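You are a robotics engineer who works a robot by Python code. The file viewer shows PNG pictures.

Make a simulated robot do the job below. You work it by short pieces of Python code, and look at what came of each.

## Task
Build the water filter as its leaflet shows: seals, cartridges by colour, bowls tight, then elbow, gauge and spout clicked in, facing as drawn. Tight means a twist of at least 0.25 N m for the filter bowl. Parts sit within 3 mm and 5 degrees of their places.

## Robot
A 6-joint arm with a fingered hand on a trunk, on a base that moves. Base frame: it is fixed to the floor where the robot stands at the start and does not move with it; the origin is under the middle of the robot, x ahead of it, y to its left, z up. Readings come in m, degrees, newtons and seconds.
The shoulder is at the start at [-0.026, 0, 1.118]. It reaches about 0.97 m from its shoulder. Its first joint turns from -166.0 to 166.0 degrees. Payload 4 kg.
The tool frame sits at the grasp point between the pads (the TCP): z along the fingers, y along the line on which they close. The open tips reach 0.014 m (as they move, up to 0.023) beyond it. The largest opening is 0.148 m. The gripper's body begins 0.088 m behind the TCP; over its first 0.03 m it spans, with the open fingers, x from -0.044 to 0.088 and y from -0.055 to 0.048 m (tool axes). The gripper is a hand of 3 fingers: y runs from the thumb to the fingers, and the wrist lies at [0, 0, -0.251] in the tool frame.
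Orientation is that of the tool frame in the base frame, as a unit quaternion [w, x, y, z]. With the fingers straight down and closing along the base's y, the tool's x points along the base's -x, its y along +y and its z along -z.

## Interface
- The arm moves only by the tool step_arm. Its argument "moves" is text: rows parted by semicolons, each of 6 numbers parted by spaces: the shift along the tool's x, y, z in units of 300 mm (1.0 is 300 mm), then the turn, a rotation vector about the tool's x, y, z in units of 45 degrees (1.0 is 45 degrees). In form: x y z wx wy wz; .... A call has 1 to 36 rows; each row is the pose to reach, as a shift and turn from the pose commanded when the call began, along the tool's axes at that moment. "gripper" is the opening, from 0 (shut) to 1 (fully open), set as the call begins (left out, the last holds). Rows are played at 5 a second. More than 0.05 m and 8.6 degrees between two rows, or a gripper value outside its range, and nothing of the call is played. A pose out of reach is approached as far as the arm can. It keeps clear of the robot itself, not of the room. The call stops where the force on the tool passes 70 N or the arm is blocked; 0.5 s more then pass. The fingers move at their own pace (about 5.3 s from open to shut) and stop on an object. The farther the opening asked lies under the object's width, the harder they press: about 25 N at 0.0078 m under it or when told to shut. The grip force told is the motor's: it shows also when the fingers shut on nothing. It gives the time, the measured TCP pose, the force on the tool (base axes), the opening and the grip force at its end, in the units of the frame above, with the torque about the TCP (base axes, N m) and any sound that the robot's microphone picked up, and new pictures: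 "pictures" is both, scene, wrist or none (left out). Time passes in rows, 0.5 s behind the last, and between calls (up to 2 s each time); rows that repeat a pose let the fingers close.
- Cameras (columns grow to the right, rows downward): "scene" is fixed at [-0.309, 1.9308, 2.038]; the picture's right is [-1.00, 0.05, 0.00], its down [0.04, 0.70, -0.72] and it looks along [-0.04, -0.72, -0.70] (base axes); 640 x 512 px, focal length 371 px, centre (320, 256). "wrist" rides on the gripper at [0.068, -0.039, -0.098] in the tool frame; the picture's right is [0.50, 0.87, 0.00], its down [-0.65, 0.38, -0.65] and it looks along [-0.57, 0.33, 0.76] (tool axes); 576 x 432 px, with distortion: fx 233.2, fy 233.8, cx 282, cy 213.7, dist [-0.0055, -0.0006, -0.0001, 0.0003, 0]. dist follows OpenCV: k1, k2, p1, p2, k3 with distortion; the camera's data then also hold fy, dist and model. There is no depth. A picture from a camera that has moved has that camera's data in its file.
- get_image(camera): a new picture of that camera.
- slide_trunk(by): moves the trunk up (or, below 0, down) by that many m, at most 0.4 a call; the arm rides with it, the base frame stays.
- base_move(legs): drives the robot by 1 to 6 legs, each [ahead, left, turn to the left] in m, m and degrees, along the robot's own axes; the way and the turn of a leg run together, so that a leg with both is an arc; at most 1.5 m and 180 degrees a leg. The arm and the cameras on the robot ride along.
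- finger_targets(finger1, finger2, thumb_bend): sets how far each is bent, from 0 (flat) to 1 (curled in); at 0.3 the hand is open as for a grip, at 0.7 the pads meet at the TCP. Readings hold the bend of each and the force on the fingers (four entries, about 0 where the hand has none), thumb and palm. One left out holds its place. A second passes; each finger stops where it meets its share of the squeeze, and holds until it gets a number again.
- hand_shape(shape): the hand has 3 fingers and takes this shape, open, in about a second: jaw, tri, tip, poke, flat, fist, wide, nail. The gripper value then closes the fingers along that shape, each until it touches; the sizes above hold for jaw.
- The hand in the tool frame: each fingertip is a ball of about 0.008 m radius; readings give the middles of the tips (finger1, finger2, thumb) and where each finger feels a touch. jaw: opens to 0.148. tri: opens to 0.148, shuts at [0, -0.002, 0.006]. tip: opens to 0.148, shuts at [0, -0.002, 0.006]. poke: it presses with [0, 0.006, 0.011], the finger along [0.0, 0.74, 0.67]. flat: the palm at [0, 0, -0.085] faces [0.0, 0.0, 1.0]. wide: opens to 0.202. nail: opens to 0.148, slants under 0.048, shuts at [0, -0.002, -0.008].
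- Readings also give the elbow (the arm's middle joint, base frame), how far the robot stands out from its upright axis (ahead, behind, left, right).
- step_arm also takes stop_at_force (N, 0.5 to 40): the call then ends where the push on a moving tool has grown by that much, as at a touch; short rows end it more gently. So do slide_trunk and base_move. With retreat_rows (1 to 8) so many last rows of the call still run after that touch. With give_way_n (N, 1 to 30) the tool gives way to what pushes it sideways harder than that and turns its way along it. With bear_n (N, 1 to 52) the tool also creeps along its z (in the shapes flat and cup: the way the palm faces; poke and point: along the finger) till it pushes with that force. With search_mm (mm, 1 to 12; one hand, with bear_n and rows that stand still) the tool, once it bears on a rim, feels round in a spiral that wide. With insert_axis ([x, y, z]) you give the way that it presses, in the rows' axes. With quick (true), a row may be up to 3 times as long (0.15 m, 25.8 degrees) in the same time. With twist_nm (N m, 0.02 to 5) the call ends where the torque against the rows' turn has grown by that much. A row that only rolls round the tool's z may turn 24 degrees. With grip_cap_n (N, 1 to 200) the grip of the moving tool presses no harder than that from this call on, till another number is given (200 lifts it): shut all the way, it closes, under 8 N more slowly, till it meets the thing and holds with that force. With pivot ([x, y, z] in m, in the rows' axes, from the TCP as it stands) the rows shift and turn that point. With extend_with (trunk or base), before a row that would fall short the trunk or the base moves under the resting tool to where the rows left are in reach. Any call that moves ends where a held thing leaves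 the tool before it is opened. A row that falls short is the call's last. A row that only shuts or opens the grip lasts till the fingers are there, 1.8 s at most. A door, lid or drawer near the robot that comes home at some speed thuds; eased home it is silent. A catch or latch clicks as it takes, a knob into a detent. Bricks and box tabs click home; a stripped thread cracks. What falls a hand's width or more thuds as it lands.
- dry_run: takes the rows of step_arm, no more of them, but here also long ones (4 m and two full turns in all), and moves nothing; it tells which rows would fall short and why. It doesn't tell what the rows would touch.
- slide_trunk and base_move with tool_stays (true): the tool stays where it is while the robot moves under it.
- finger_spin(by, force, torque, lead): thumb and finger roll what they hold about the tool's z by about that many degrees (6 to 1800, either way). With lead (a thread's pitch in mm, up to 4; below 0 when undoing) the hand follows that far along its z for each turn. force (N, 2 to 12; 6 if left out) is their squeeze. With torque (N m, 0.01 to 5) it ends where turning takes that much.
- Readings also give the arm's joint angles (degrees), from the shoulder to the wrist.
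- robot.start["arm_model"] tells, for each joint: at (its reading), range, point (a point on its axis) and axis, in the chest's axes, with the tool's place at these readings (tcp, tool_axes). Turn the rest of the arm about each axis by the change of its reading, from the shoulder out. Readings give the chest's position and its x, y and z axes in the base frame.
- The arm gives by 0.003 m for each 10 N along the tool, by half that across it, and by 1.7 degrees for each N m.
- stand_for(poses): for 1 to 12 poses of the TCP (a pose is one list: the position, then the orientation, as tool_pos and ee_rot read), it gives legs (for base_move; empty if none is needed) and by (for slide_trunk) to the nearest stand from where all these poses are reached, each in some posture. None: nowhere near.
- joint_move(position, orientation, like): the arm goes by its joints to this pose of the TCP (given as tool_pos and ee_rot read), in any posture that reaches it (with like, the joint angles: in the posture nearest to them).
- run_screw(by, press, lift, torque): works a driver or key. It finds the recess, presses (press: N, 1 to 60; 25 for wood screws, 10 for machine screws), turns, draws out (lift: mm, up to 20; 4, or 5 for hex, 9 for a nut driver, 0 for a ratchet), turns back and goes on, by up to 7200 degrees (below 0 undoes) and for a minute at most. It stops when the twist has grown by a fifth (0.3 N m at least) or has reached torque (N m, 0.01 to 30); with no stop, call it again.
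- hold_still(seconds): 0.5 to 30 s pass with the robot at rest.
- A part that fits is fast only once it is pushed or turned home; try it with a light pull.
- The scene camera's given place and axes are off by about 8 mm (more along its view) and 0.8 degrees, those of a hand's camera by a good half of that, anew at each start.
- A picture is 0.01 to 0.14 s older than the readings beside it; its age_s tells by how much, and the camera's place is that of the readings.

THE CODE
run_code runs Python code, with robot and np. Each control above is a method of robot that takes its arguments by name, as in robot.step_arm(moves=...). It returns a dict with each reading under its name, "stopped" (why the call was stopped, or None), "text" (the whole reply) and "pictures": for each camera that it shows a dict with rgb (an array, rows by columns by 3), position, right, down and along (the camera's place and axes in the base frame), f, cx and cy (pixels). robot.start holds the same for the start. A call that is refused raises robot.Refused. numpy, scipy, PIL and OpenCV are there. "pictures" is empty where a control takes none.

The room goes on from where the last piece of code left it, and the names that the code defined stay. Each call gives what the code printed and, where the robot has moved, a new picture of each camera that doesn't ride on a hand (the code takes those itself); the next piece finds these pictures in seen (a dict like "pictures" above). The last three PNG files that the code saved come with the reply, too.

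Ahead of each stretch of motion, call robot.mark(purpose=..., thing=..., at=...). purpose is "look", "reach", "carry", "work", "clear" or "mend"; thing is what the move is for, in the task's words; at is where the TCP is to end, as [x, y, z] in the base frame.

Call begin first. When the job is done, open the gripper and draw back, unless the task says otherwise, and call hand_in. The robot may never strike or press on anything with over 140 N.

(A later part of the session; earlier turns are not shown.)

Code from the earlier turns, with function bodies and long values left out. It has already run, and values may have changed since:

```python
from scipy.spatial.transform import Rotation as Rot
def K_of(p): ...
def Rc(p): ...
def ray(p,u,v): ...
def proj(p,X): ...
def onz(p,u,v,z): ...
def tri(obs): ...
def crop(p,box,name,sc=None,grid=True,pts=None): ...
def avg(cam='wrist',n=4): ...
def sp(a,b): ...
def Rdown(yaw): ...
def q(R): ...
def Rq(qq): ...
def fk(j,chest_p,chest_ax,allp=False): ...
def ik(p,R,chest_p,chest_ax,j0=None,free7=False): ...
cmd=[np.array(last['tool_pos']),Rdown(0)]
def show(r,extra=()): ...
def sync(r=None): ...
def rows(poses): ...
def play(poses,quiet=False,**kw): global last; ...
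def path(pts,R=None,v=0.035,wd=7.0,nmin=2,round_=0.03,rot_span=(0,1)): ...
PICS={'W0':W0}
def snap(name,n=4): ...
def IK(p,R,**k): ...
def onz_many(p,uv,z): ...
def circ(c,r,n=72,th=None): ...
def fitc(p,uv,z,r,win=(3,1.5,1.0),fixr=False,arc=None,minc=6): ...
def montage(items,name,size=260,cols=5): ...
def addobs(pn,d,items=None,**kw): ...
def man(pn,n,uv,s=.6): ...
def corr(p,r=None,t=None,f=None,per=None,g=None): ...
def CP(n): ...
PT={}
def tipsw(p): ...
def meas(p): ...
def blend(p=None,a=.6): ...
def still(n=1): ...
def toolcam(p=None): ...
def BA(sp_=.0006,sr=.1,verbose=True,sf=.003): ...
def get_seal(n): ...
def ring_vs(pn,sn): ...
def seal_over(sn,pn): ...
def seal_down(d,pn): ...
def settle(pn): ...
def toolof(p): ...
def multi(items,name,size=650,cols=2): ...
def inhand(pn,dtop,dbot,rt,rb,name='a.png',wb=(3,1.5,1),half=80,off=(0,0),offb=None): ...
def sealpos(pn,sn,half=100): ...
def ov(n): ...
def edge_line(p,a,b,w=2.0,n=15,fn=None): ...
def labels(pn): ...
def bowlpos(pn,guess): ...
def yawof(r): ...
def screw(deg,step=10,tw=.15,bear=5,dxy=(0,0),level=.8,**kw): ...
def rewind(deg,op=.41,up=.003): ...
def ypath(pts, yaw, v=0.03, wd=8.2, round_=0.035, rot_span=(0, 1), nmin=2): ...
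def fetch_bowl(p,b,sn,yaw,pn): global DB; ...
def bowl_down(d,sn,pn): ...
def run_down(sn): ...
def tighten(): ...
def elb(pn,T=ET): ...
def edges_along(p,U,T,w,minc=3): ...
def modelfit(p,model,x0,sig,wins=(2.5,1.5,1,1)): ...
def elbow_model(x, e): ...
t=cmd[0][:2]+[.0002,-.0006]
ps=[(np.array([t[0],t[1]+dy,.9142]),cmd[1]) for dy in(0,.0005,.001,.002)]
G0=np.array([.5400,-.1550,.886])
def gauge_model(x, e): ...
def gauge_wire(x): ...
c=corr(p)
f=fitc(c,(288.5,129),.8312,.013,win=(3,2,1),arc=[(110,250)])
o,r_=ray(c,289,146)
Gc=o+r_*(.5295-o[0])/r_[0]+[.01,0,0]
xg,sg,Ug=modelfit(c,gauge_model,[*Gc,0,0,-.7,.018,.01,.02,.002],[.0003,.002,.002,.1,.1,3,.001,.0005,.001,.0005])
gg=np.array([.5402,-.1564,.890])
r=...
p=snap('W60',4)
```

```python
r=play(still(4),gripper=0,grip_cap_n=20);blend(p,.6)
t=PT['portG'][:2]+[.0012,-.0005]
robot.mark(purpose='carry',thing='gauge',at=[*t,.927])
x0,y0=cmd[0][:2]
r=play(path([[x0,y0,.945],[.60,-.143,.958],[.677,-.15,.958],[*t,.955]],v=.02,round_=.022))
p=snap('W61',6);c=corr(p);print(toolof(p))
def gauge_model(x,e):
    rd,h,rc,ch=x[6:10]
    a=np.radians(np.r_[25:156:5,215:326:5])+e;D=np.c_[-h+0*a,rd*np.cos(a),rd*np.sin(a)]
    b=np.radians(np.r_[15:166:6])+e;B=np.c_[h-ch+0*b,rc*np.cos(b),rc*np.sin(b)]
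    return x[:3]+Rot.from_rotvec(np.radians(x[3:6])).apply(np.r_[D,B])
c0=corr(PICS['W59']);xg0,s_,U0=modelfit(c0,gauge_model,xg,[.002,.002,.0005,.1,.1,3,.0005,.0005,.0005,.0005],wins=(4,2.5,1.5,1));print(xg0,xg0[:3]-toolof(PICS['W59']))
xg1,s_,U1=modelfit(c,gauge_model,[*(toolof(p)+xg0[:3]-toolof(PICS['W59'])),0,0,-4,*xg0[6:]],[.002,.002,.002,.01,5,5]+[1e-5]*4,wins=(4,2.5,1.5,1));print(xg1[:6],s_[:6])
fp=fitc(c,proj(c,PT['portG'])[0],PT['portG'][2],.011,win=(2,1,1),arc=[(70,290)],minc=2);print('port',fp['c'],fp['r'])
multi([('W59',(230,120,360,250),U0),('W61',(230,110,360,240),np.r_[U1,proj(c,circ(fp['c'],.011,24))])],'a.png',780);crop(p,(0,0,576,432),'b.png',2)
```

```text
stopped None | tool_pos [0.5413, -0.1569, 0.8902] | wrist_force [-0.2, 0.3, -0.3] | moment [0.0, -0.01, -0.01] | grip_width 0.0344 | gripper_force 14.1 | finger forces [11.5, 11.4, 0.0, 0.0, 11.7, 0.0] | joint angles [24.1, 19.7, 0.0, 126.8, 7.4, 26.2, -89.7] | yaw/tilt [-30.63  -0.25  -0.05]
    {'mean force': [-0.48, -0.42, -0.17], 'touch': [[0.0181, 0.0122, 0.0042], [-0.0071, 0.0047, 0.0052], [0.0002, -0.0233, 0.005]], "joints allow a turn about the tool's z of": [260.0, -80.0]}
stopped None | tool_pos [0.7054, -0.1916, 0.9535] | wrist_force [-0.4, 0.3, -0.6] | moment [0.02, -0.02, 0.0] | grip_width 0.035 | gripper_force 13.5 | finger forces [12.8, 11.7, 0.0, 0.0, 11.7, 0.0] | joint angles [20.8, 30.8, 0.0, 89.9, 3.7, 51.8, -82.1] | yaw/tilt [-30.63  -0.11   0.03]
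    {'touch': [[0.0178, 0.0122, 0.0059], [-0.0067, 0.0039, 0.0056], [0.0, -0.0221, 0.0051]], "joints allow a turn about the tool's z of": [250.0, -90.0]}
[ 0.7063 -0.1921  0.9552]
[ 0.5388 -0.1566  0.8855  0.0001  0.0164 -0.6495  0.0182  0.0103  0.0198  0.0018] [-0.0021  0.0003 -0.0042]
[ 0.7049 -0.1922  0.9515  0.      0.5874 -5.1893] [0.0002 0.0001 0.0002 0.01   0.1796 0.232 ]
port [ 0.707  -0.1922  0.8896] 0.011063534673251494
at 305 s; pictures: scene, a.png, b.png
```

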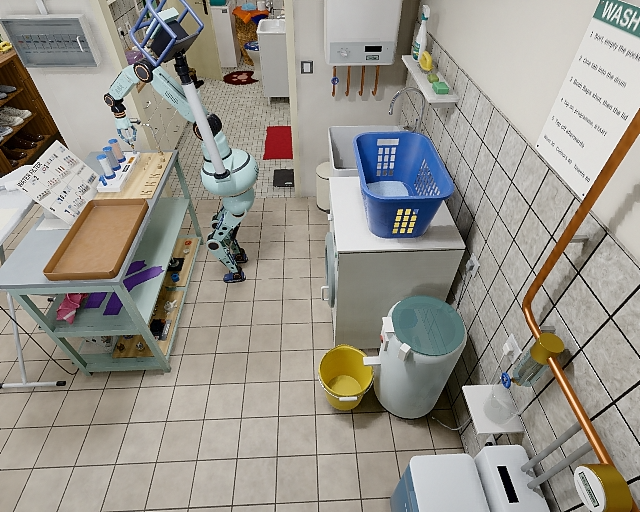

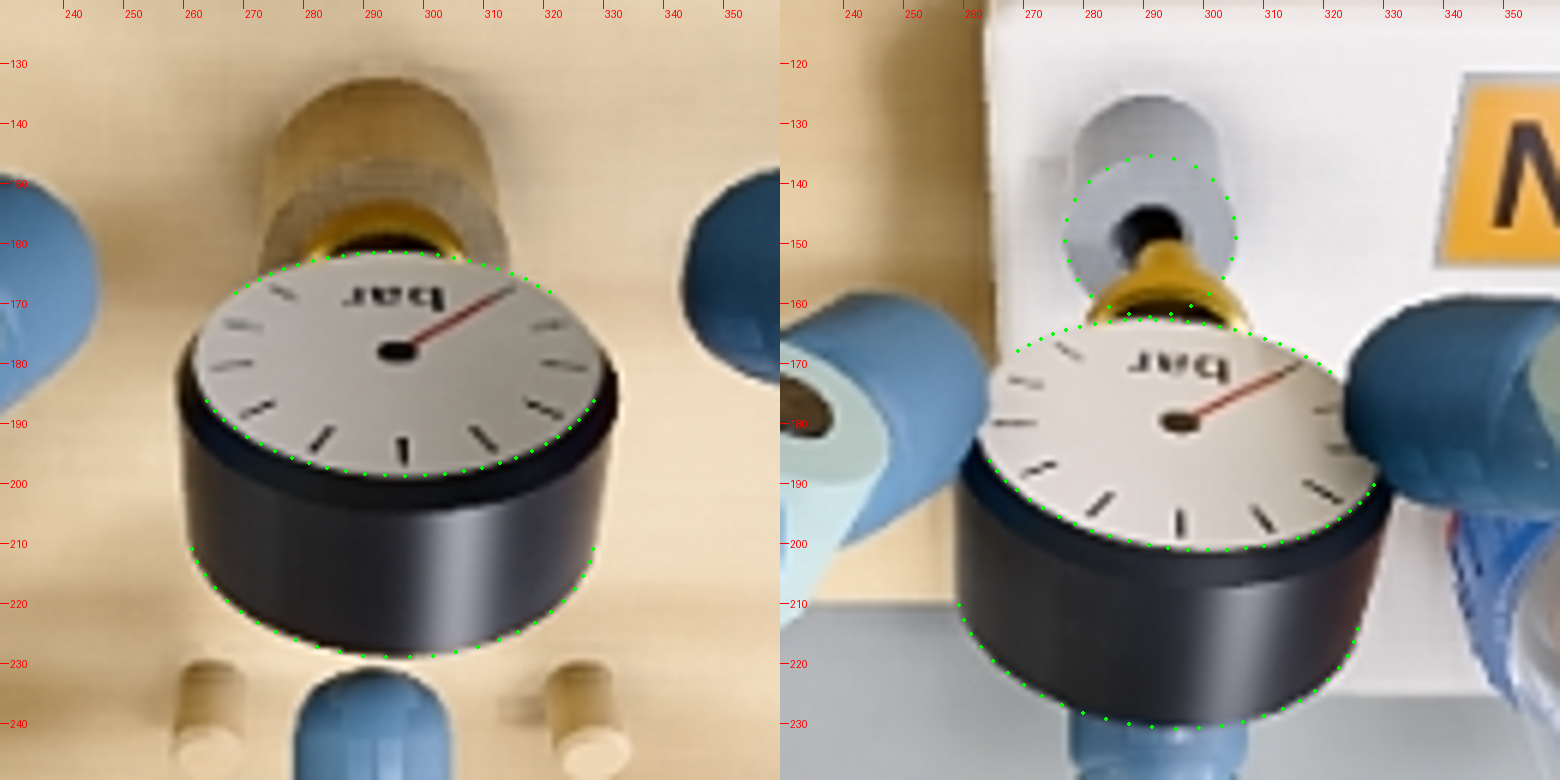

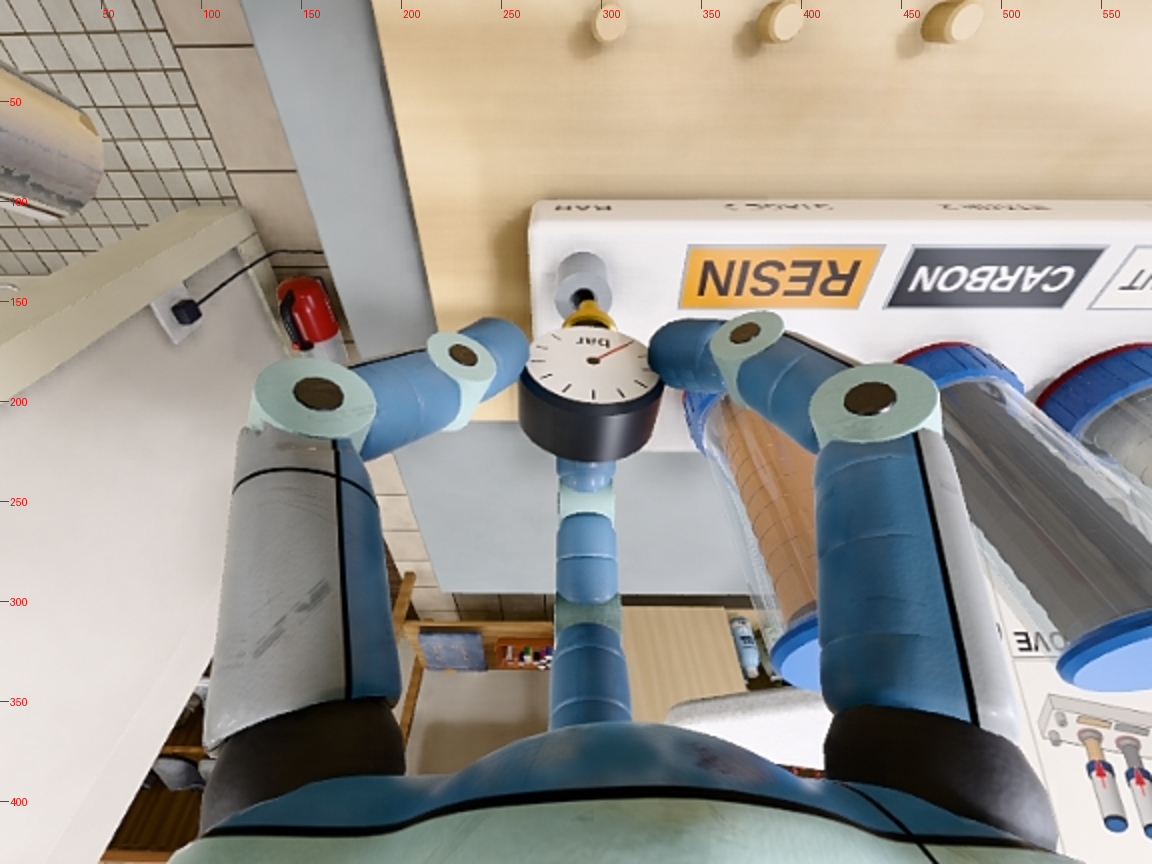

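```python
for Ls in(.046,.049,.052): print(Ls,xg1[:3]+Rot.from_rotvec(np.radians(xg1[3:6])).apply([0,0,-Ls]),onz(c,293.7,149.3,xg1[2]-Ls)+[.003,0,0])
tipv=onz(c,293.7,149.3,xg1[2]-.0495)
tip=np.array([xg1[0]-.0005,tipv[1],xg1[2]-.0495]);rx=np.degrees((tip[1]-xg1[1])/.0495);print('rx',rx)
Rp=Rot.from_rotvec(np.radians([rx,xg1[4],xg1[5]]));Cc=Rot.from_euler('z',-.7,degrees=True)*Rp.inv()
m=toolof(p);new=np.array([*fp['c'][:2],.893])+Cc.apply(m-tip);cmd[0]=m.copy()
r=play(path([new],Cc*cmd[1],v=.004,wd=2),stop_at_force=3)
p=snap('W62',6);c=corr(p);print(toolof(p),new)
xg2,s_,U1=modelfit(c,gauge_model,[*(toolof(p)+Cc.apply(xg1[:3]-m)),0,0,-.7,*xg0[6:]],[.002,.002,.002,.01,5,5]+[1e-5]*4,wins=(4,2.5,1.5,1));print(xg2[:6])
fp=fitc(c,proj(c,PT['portG'])[0],PT['portG'][2],.011,win=(2,1,1),arc=[(100,260)],minc=2,fixr=True);print('port',fp['c'],fp['r'])
multi([('W62',(245,115,345,215),np.r_[U1,proj(c,circ(fp['c'],.011,24))])],'a.png',1000,1)
```

```text
0.046 [ 0.7044 -0.1922  0.9055] [ 0.7023 -0.191   0.9055]
0.049 [ 0.7044 -0.1922  0.9025] [ 0.7037 -0.1909  0.9025]
0.052 [ 0.7043 -0.1922  0.8995] [ 0.7051 -0.1908  0.8995]
rx 1.5562624827199465
stopped None | tool_pos [0.708, -0.1914, 0.9451] | wrist_force [0.5, -0.6, -0.8] | moment [0.02, -0.02, 0.01] | grip_width 0.035 | gripper_force 14.0 | finger forces [12.8, 11.7, 0.0, 0.1, 11.7, 0.0] | joint angles [20.0, 31.2, 0.0, 90.7, 1.6, 49.4, -84.2] | yaw/tilt [-26.58  -1.26  -1.35]
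    {'touch': [[0.018, 0.0112, 0.0053], [-0.0064, 0.0036, 0.0056], [0.0001, -0.0218, 0.0054]], "joints allow a turn about the tool's z of": [250.0, -80.0]}
[ 0.7082 -0.1919  0.9448] [ 0.7084 -0.1919  0.9462]
[ 0.707  -0.1921  0.9412 -0.      0.1395 -0.9555]
port [ 0.7049 -0.1914  0.8896] 0.011
at 306 s; pictures: scene, a.png
```

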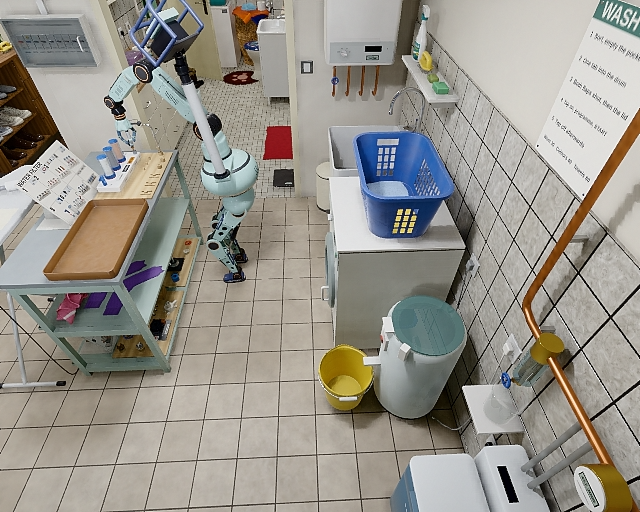

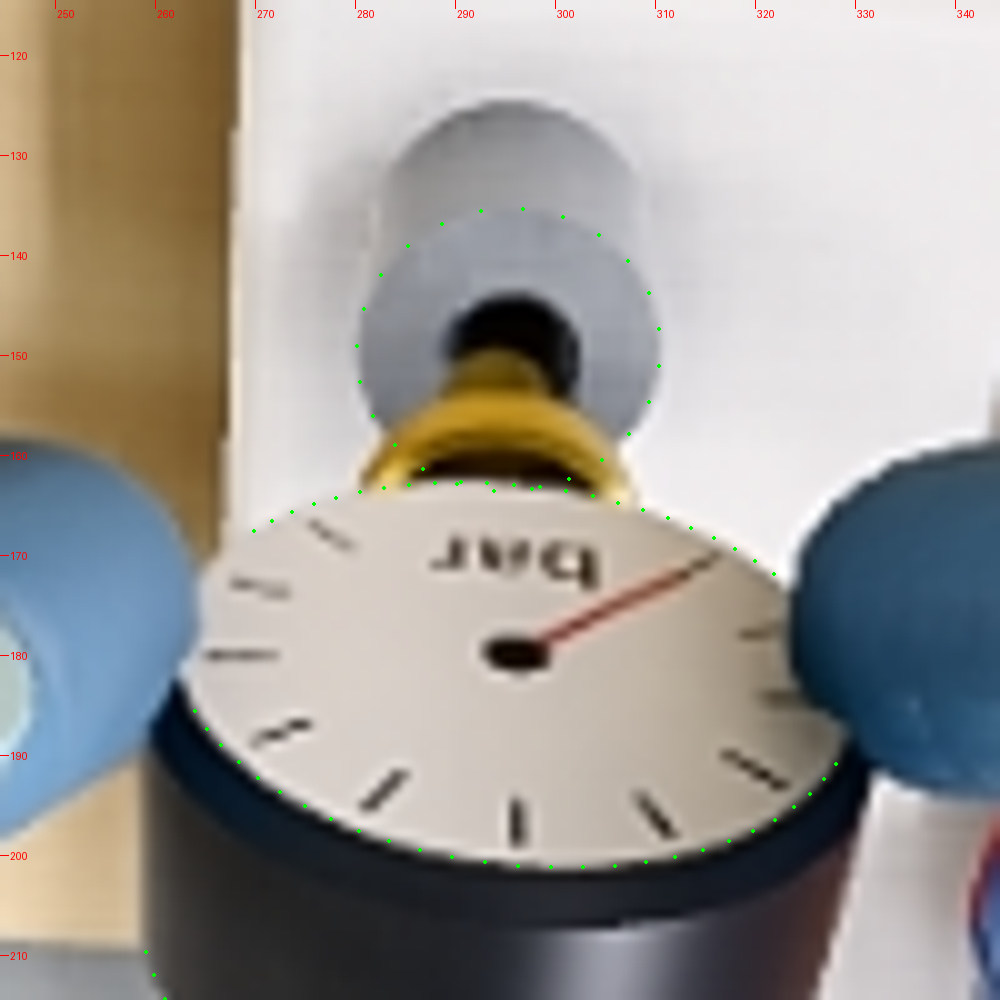

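```python
t=cmd[0][:2]+[-.0016,.0009]
robot.mark(purpose='work',thing='gauge',at=[*t,.927])
r=play([(np.array([*t,cmd[0][2]-.0005]),cmd[1])]+[(np.array([*t,z]),cmd[1]) for z in np.linspace(cmd[0][2]-.002,.9215,9)],stop_at_force=17)
p=snap('W63',4);c=corr(p);print(toolof(p))
xg3,s_,U1=modelfit(c,gauge_model,[*(toolof(p)+xg2[:3]-toolof(PICS['W62'])),0,0,-.7,*xg0[6:]],[.002,.002,.003,.01,5,5]+[1e-5]*4,wins=(5,3,1.5,1));print(xg3[:6])
multi([('W63',(240,115,360,235),U1)],'a.png',1000,1)
```

```text
stopped None | tool_pos [0.7069, -0.1908, 0.9262] | wrist_force [-0.4, -0.7, 8.5] | moment [0.06, 0.03, -0.01] | grip_width 0.0359 | gripper_force 20.0 | finger forces [18.4, 17.5, 0.1, 0.0, 17.8, 0.0] | joint angles [19.9, 32.9, 0.0, 91.6, 1.8, 46.7, -84.3] | yaw/tilt [-26.58  -1.46  -1.19]
    {'touch': [[0.0194, 0.0121, 0.0045], [-0.0065, 0.0035, 0.0053], [0.0002, -0.0218, 0.0043]], "joints allow a turn about the tool's z of": [250.0, -80.0], 'heard': 'snap'}
[ 0.7078 -0.193   0.9243]
[ 0.7061 -0.1929  0.922   0.     -0.1351  1.0633]
at 308 s; pictures: scene, a.png
```

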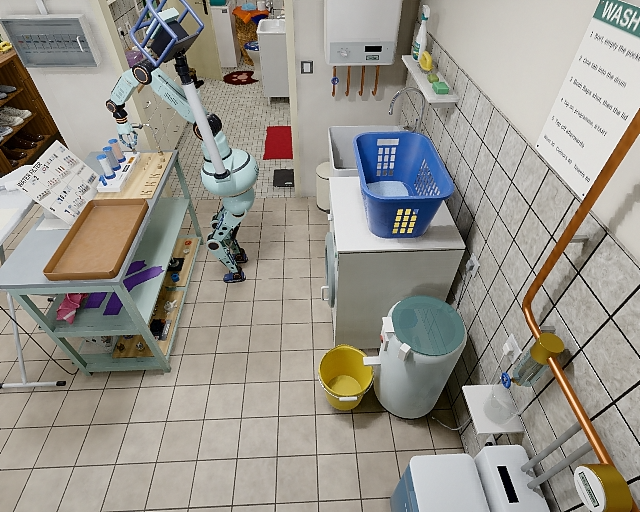

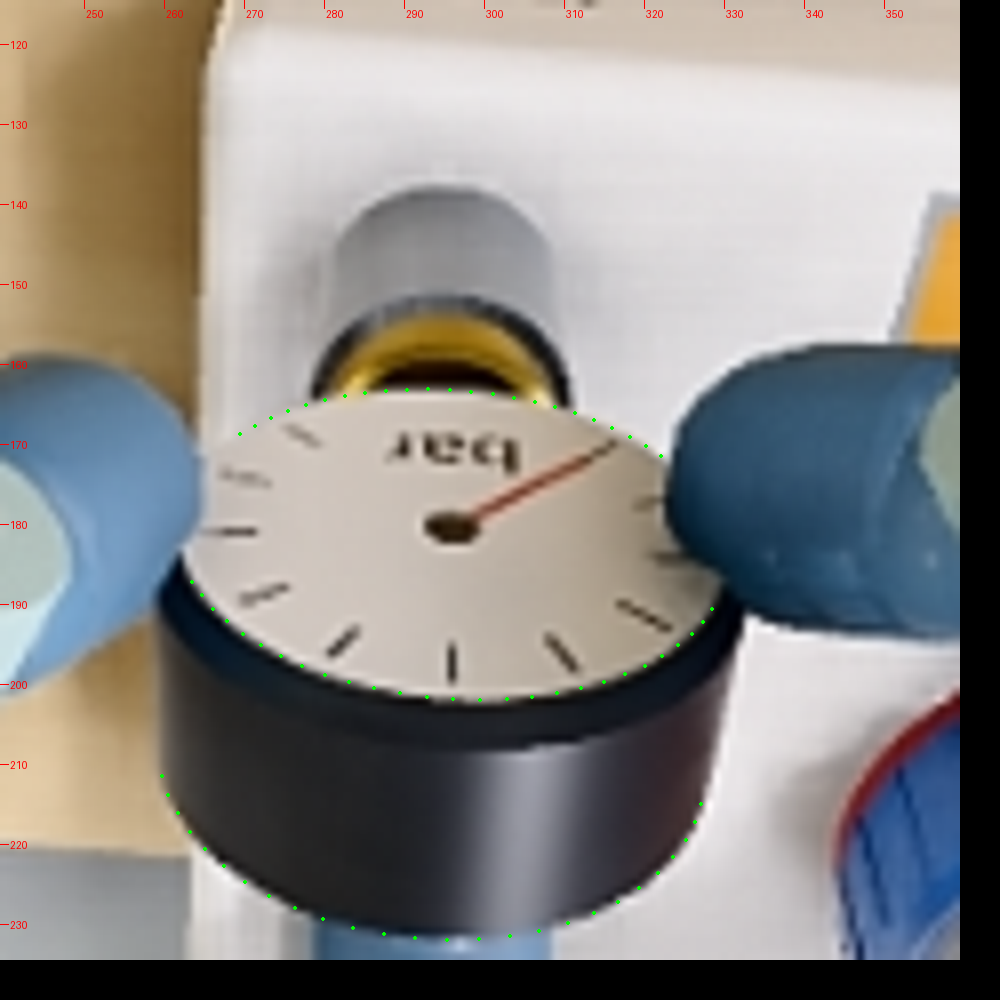

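```python
R0_=cmd[1]
r=play([(np.array([*t,z]),Rot.from_euler('z',a,degrees=True)*R0_) for z,a in((.925,-.8),(.9275,-1.4),(.9285,-1.4),(.9285,-1.4),(.9285,-1.4))])
p=snap('W64',4);c=corr(p)
xg4,s_,U1=modelfit(c,gauge_model,[*xg3[:3],0,0,-.7,*xg0[6:]],[.002,.002,.003,.01,5,5]+[1e-5]*4,wins=(5,3,1.5,1));print(xg4[:6])
crop(p,(0,0,576,432),'a.png',2)
```

```text
stopped None | tool_pos [0.7077, -0.1905, 0.9266] | wrist_force [0.2, -2.7, -4.0] | moment [-0.01, 0.01, 0.11] | grip_width 0.0355 | gripper_force 20.3 | finger forces [17.6, 16.4, 0.1, 0.0, 17.6, 0.0] | joint angles [19.9, 32.7, 0.0, 91.7, 1.8, 46.8, -83.2] | yaw/tilt [-27.64  -1.47  -1.17]
    {'mean force': [-0.14, -2.98, -3.82], 'touch': [[0.0197, 0.0122, 0.0043], [-0.0061, 0.0039, 0.0049], [0.0007, -0.0222, 0.0051]], "joints allow a turn about the tool's z of": [250.0, -90.0]}
[ 0.7056 -0.1917  0.9225  0.      0.0062  0.9431]
at 310 s; pictures: scene, a.png
```

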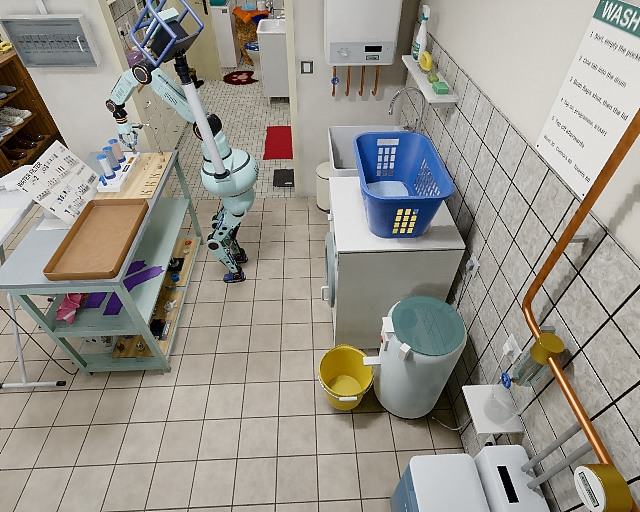

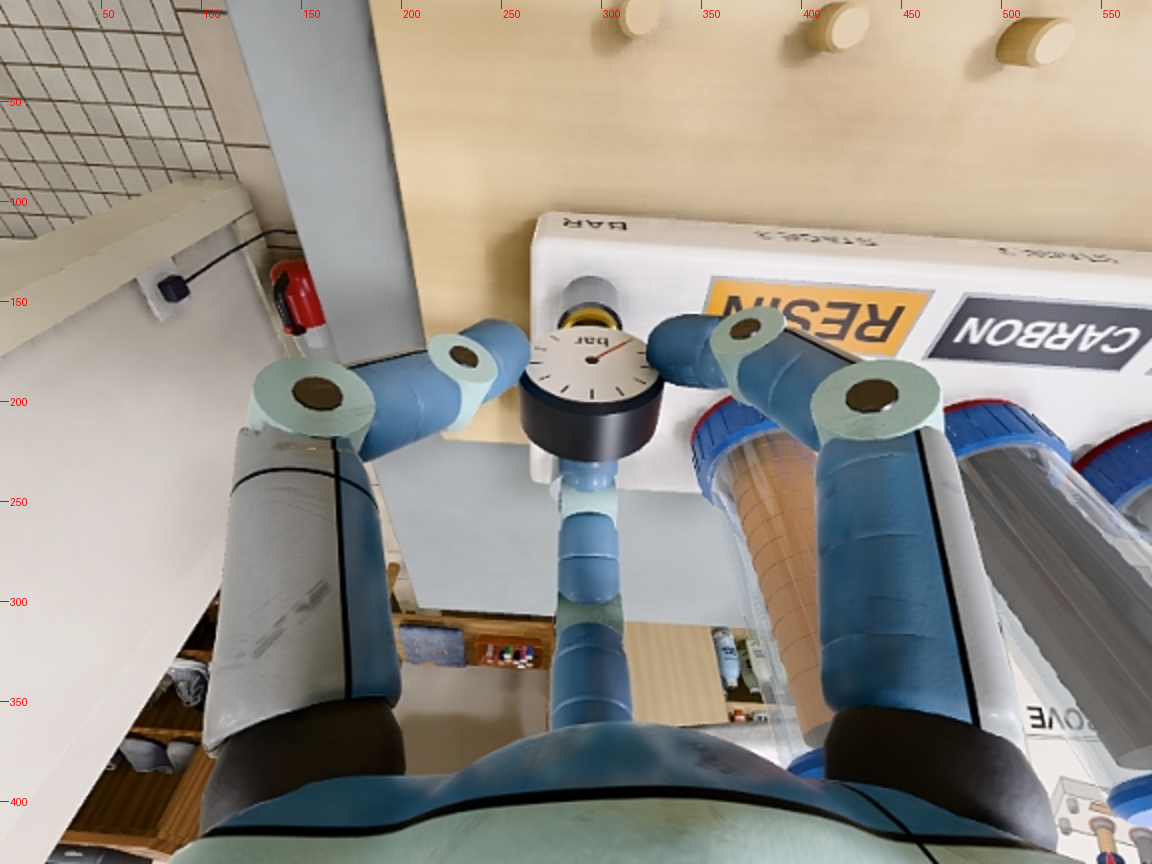

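```python
robot.mark(purpose='clear',thing='gauge',at=[*t,.97])
r=play([(np.array([t[0]+.001,t[1]-.0004,z]),cmd[1]) for z in(.927,.927,.927,.927,.933,.945,.958,.968)],gripper=0.39)
p=snap('W65',4);blend(p,.5)
S0p=np.array([.5705,-.237])
print(IK([*S0p,1.1],Rdown(29)),IK([*S0p,.99],Rdown(29)),IK([.786,-.192,1.09],Rdown(-61)))
robot.mark(purpose='reach',thing='spout',at=[*S0p,.995])
r=play(ypath([[t[0],t[1],1.115],[S0p[0],S0p[1],1.115],[*S0p,1.095]],29,v=.03,round_=.035,rot_span=(.4,1)),gripper=0.25)
p=snap('W66',8);crop(p,(0,0,576,432),'b.png',2)
multi([('W66',(215,55,345,185)),('W24',(0,135,162,297)),('W65',(240,100,348,208)),('W49',(40,300,170,430))],'a.png')
```

```text
stopped None | tool_pos [0.7061, -0.1899, 0.9685] | wrist_force [0.2, -0.1, 0.3] | moment [0.01, 0.0, 0.01] | grip_width 0.0591 | gripper_force 0.1 | finger forces [0.1, 0.0, 0.1, 0.0, 0.0, 0.1] | joint angles [20.1, 29.1, 0.0, 90.4, 1.7, 51.7, -83.0] | yaw/tilt [-27.89  -1.47  -1.17]
    {"joints allow a turn about the tool's z of": [250.0, -90.0]}
(array([  34.,    8.,    0.,  102.,    5.,   64., -155.]), 0.0) (array([  33.,   16.,    0.,  111.,    6.,   47., -156.]), 0.0) (array([ 19.,  36.,   0.,  56.,   3.,  80., -48.]), 0.0)
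stopped None | tool_pos [0.5708, -0.2372, 1.096] | wrist_force [-0.3, 1.1, 0.2] | moment [-0.01, 0.02, -0.02] | grip_width 0.0371 | gripper_force 0.1 | finger forces [0.0, 0.0, 0.0, 0.0, 0.1, 0.1] | joint angles [33.9, 7.9, 0.0, 102.7, 5.0, 62.8, -155.0] | yaw/tilt [29.07  0.03 -0.11]
    {"joints allow a turn about the tool's z of": [320.0, -10.0]}
at 315 s; pictures: scene, b.png, a.png
```

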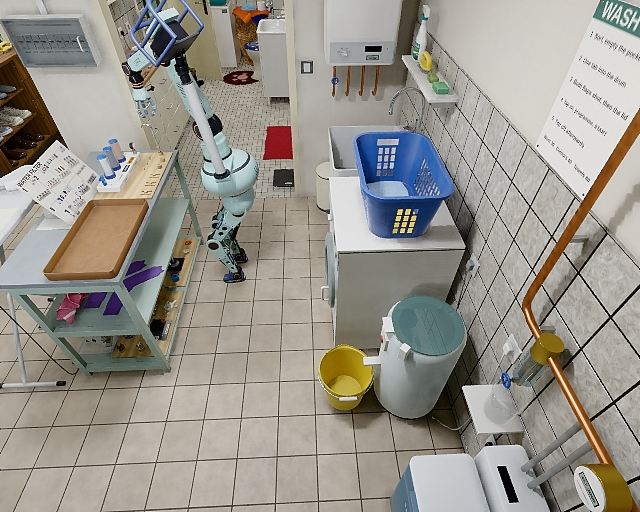

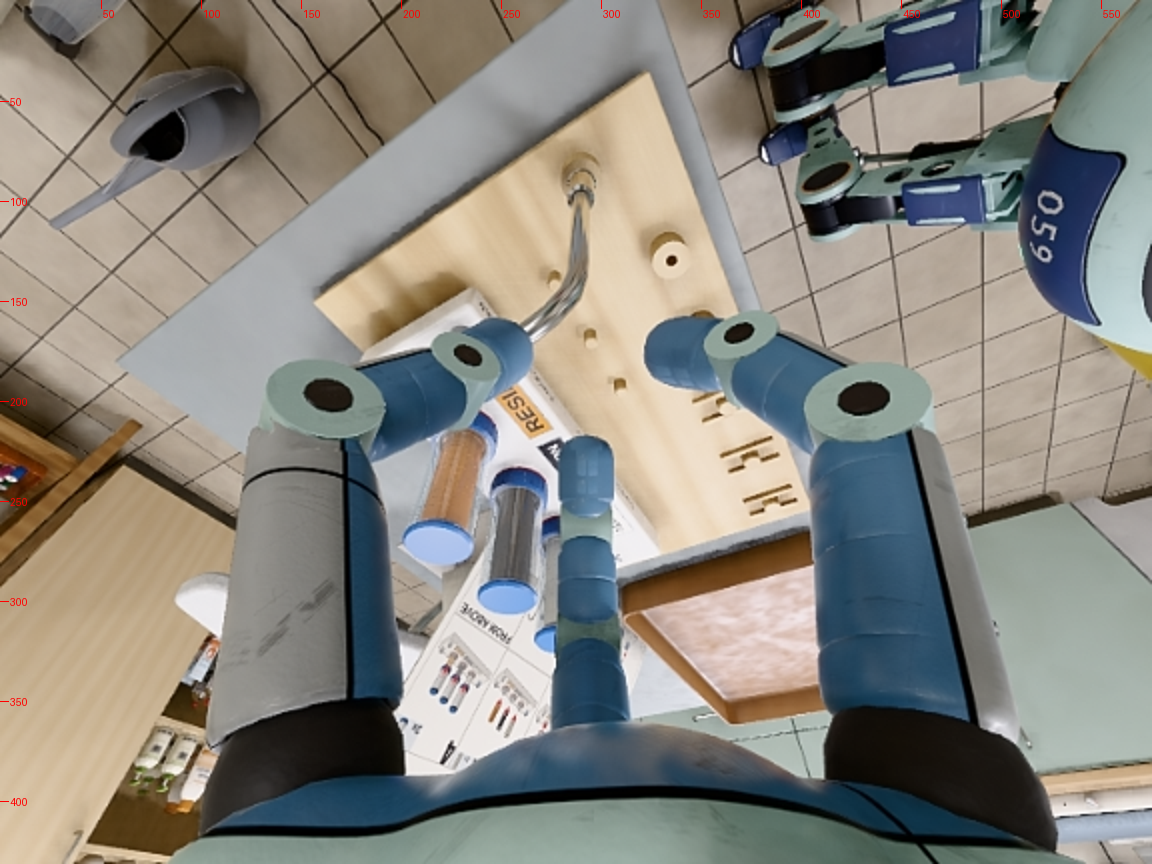

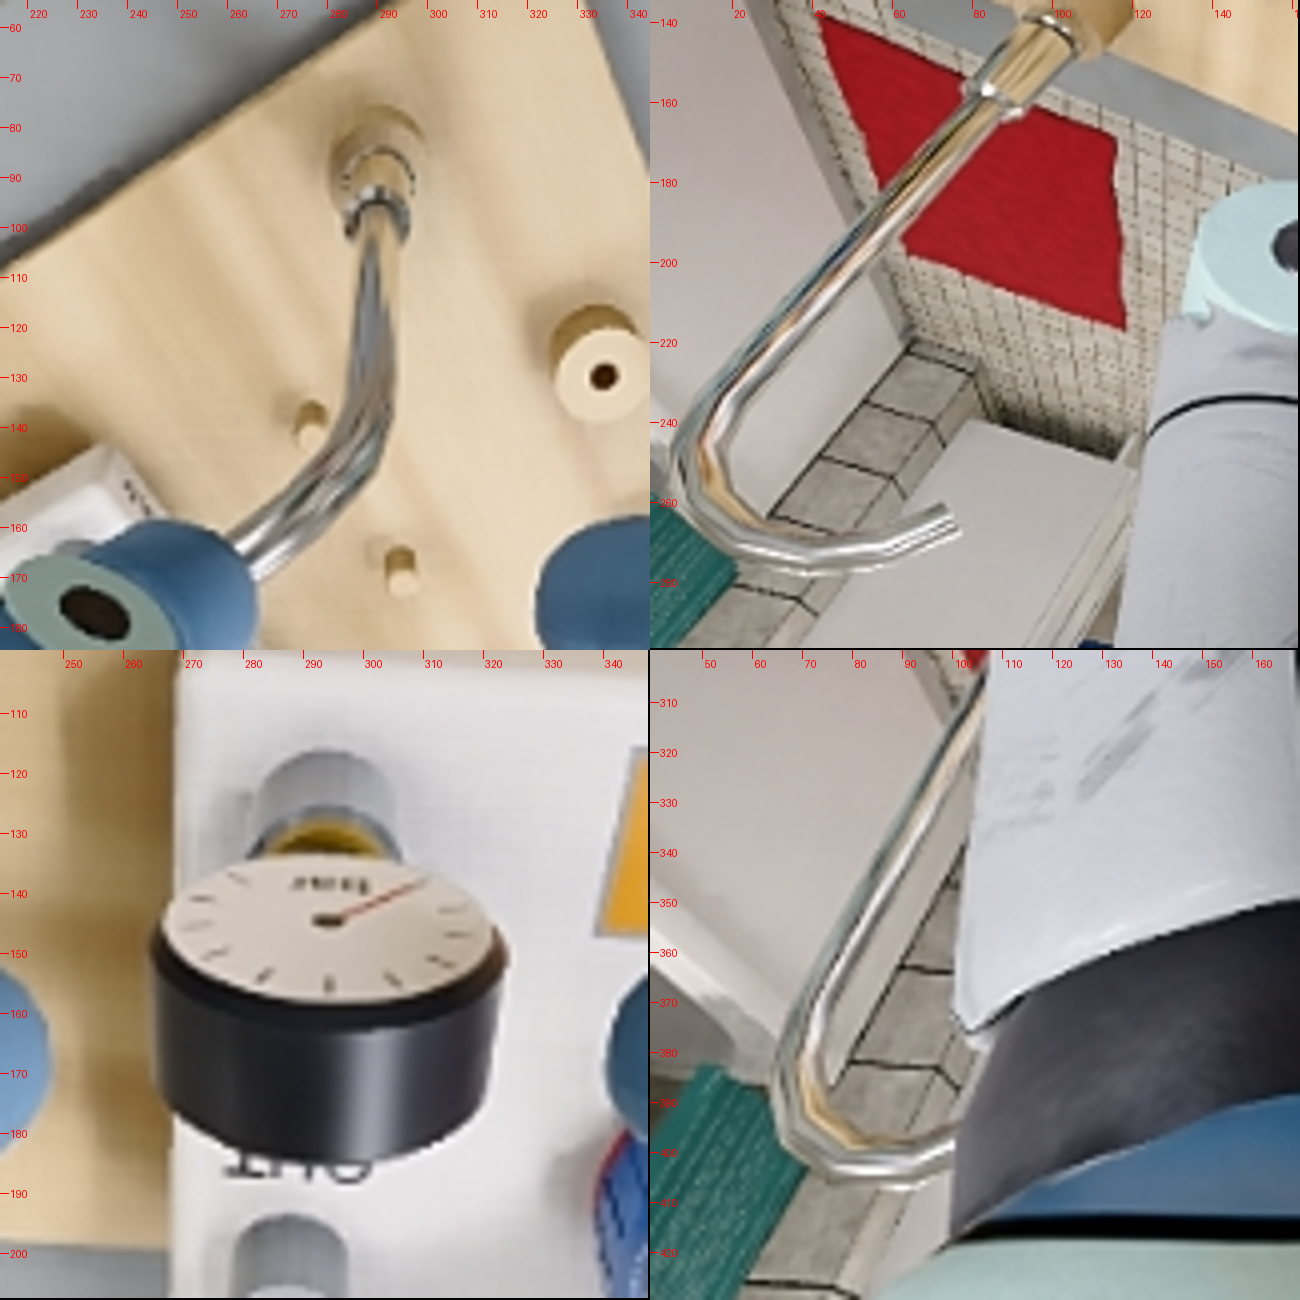

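```python
tp=tri([(CP('W17'),217,373),(CP('W21'),27.5,379),(CP('W24'),75,263.5),(CP('W22'),244,331),(CP('W19'),48,346)]);print('tip',tp)
st=tri([(CP('W0'),217.8,204),(CP('W24'),85.5,159.5),(CP('W66'),289.5,99),(CP('W22'),210.5,151.5),(CP('W36'),547,137.5)]);print('sleeve',st)
c=CP('W24');y0=st[0][1]
CL=[]
for uv in[(85.5,159.5),(50,195),(16,231.5),(8.5,243),(8.5,256),(16.5,267.5),(32,273.5),(54,272),(75,263.5)]:
    o,r_=ray(c,*uv);X=o+r_*(y0-o[1])/r_[1];CL.append(X);print(X)
c=corr(p);print(toolof(p),onz(c,289.5,99,st[0][2]))
f=fitc(c,(290,85),.8312,.0139,win=(2,1,1),arc=[(170,310)],fixr=True);print('stand',f['c'])
```

```text
tip (array([ 0.6298, -0.2359,  1.0147]), [[-0.2, 1.3], [1.3, -0.7], [-1.2, 0.5], [0.9, -2.4], [-0.7, 0.6]])
sleeve (array([ 0.5708, -0.2367,  0.889 ]), [[0.3, -0.0], [-0.2, -0.4], [1.5, -0.5], [2.6, 1.8], [1.4, -0.6]])
[ 0.5712 -0.2367  0.8895]
[ 0.5698 -0.2367  0.9509]
[ 0.5702 -0.2367  0.9994]
[ 0.5723 -0.2367  1.0119]
[ 0.5798 -0.2367  1.0232]
[ 0.5913 -0.2367  1.0312]
[ 0.6048 -0.2367  1.0329]
[ 0.6192 -0.2367  1.0267]
[ 0.6303 -0.2367  1.0138]
[ 0.5723 -0.2387  1.0945] [ 0.5727 -0.2371  0.889 ]
stand [ 0.5706 -0.2371  0.8312]
at 315 s; pictures: none, as the robot has not moved
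```

```python
cmd[0]=meas(p);cmd[1]=Rot.from_rotvec(.7*(p['tool'][1]*cmd[1].inv()).as_rotvec())*cmd[1]
gs=np.array([.5706,-.2372,.990])
r=play(path([[gs[0],gs[1],1.085],gs],Rdown(10),v=.016,wd=7,rot_span=(0,.4)),gripper=0.33)
p=snap('W67',8);c=corr(p);print(toolof(p))
CLm=np.array(CL);CLm[:3,0]=.5706
multi([('W67',(190,85,430,325),proj(c,CLm))],'a.png',1200,1)
```

```text
stopped None | tool_pos [0.5695, -0.2353, 0.9892] | wrist_force [0.1, 0.1, -0.5] | moment [-0.01, -0.01, 0.03] | grip_width 0.0487 | gripper_force 0.0 | finger forces [0.0, 0.0, 0.0, 0.1, 0.1, 0.0] | joint angles [32.8, 15.6, 0.0, 111.1, 5.9, 46.8, -136.3] | yaw/tilt [9.87 0.22 0.13]
    {"joints allow a turn about the tool's z of": [310.0, -30.0]}
[ 0.5708 -0.2359  0.9882]
at 317 s; pictures: scene, a.png
```

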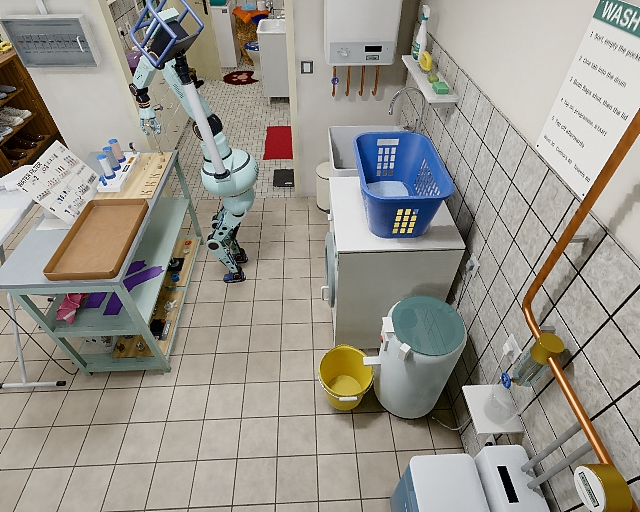

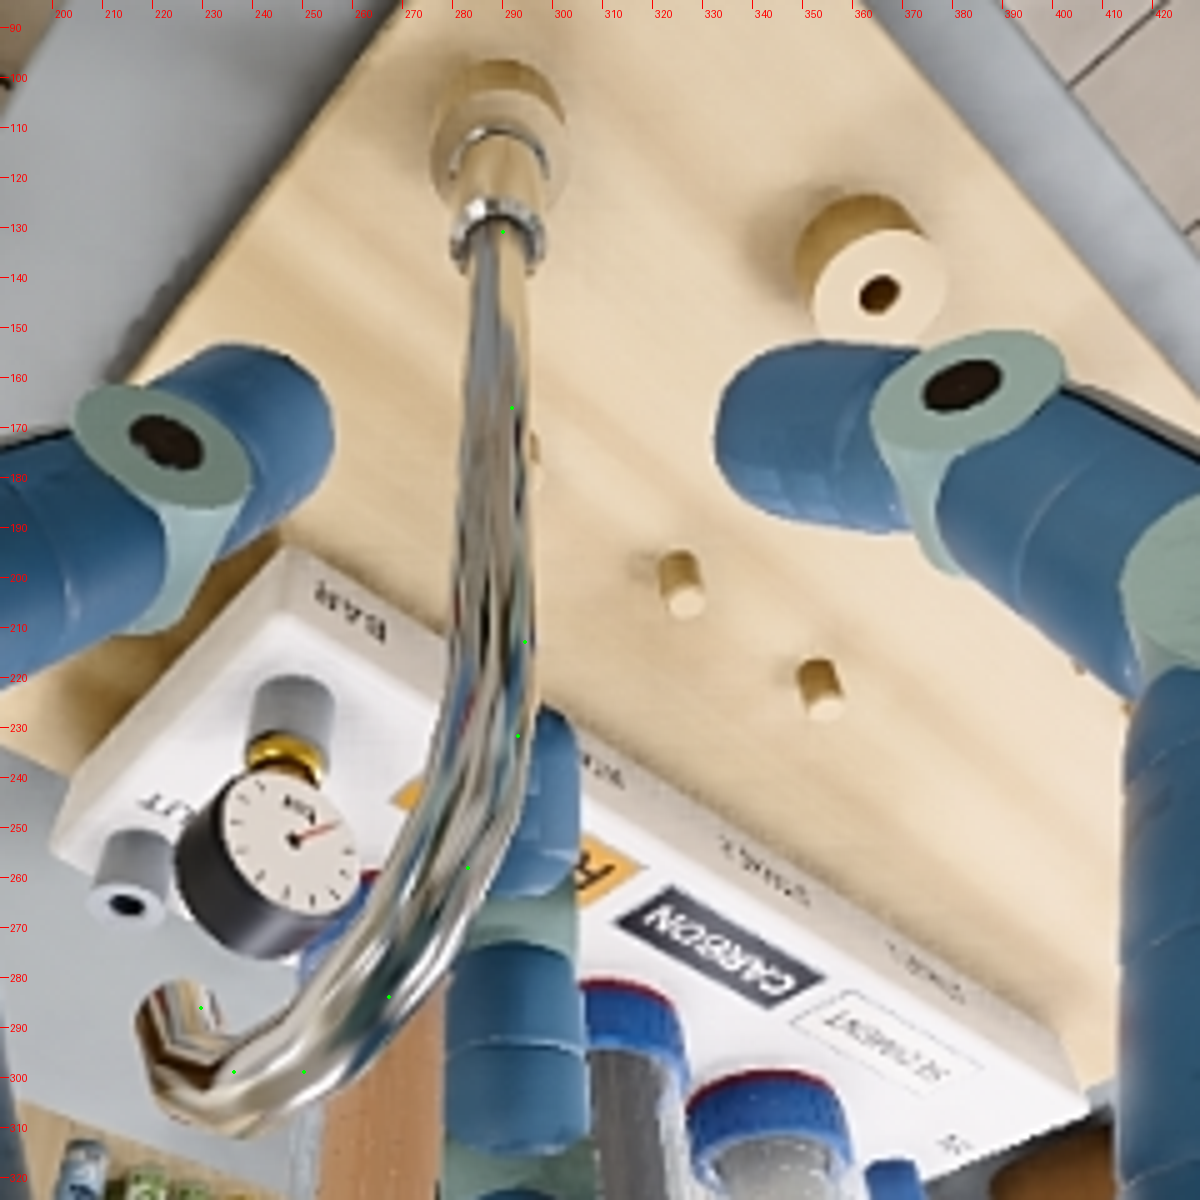

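```python
f=fitc(c,(289,109),.8312,.0139,win=(3,1.5,1),arc=[(150,290)],fixr=True);print('stand',f['c'],f['inl'],onz(c,289,133,.889))
d=f['c'][:2]-toolof(p)[:2]-np.array([.0007,.0007]);print(d)
tt=cmd[0]+[*d,0]
r=play([(tt,cmd[1])]*12,gripper=0,grip_cap_n=22);print(r['fingertips'])
p=snap('W68',8);c=corr(p);print(toolof(p))
multi([('W68',(190,85,430,325),proj(c,CLm))],'a.png',1200,1)
```

```text
stand [ 0.571  -0.236   0.8312] 0.8 [ 0.5728 -0.236   0.889 ]
[-0.0005 -0.0008]
stopped None | tool_pos [0.5694, -0.2367, 0.9894] | wrist_force [0.5, 0.0, -0.5] | moment [-0.01, -0.03, 0.01] | grip_width 0.0079 | gripper_force 15.5 | finger forces [12.4, 13.8, 0.0, 0.0, 15.6, 0.1] | joint angles [33.0, 15.6, 0.0, 111.2, 5.9, 46.7, -136.5] | yaw/tilt [9.87 0.23 0.02]
    {'mean force': [0.25, 0.02, -0.15], 'touch': [[0.0033, 0.0004, 0.0051], [-0.0039, 0.0008, 0.004], [-0.0002, -0.0073, 0.0053]], "joints allow a turn about the tool's z of": [310.0, -30.0]}
[[0.0072, 0.0034, 0.0052], [-0.0087, 0.005, 0.0048], [0.0005, -0.012, 0.0045]]
[ 0.5698 -0.2381  0.9884]
at 322 s; pictures: scene, a.png
```

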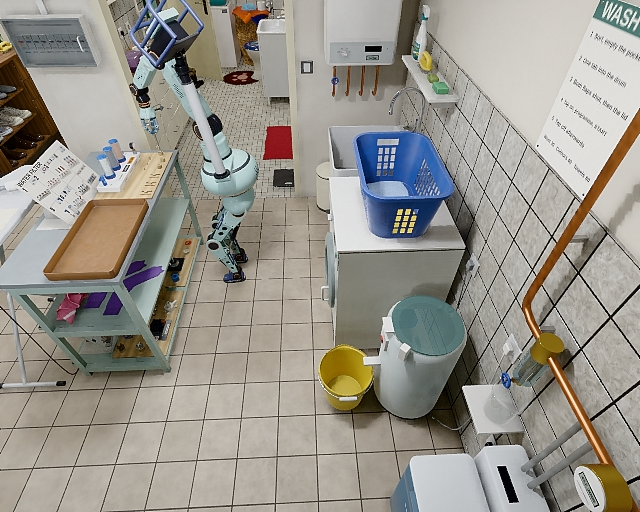

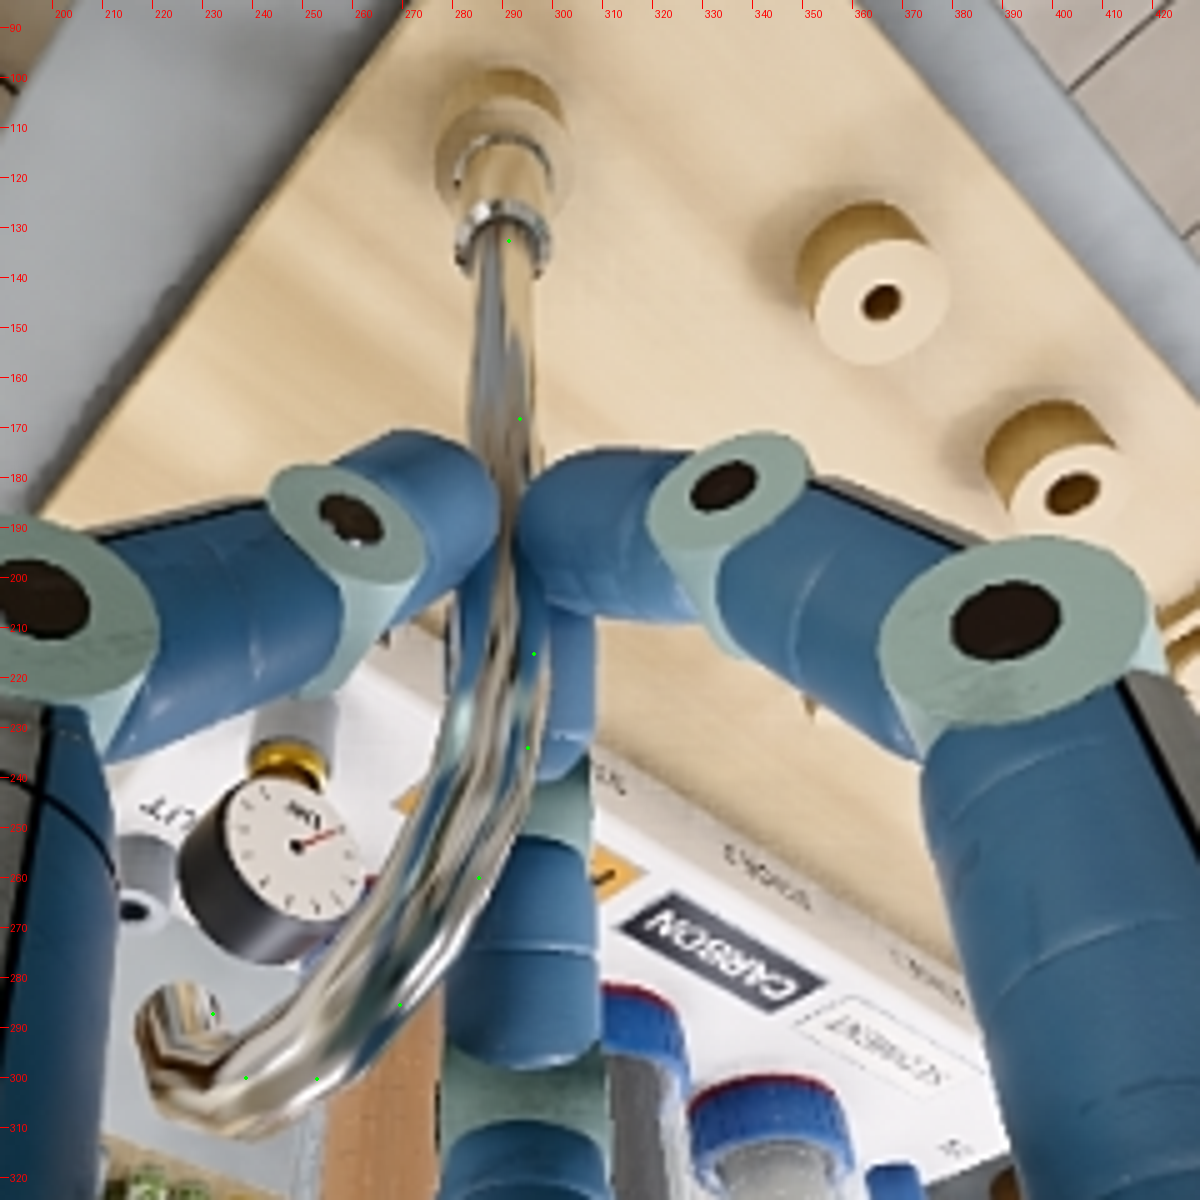

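```python
blend(p,.6);ZG=cmd[0][2];print(ZG)
t=PT['portS'][:2]+[-.001,.001]
robot.mark(purpose='carry',thing='spout',at=[*t,1.025])
x0,y0=cmd[0][:2]
r=play(ypath([[x0,y0,1.085],[.70,-.235,1.11],[t[0],t[1],1.095],[*t,1.053]],-80,v=.022,wd=6,round_=.03,rot_span=(.2,.85)))
p=snap('W69',8);c=corr(p);print(toolof(p))
multi([('W69',(190,85,430,325),proj(c,circ(PT['portS'],.011,24)))],'a.png',1200,1);multi([('W69',(260,85,320,145)),('W68',(260,85,320,145))],'b.png')
```

```text
0.9893529413977763
stopped None | tool_pos [0.7844, -0.1902, 1.0542] | wrist_force [0.5, 0.2, -0.5] | moment [0.02, 0.01, -0.04] | grip_width 0.008 | gripper_force 15.3 | finger forces [11.8, 13.9, 0.0, 0.1, 17.5, 0.0] | joint angles [18.6, 36.7, 0.0, 61.2, 2.9, 74.6, -29.3] | yaw/tilt [-79.93   0.22   0.26]
    {'touch': [[0.0031, -0.0004, 0.0055], [-0.0055, 0.0013, 0.0044], [-0.0004, -0.0087, 0.005]], "joints allow a turn about the tool's z of": [200.0, -140.0]}
[ 0.7844 -0.1915  1.0547]
at 328 s; pictures: scene, a.png, b.png
```

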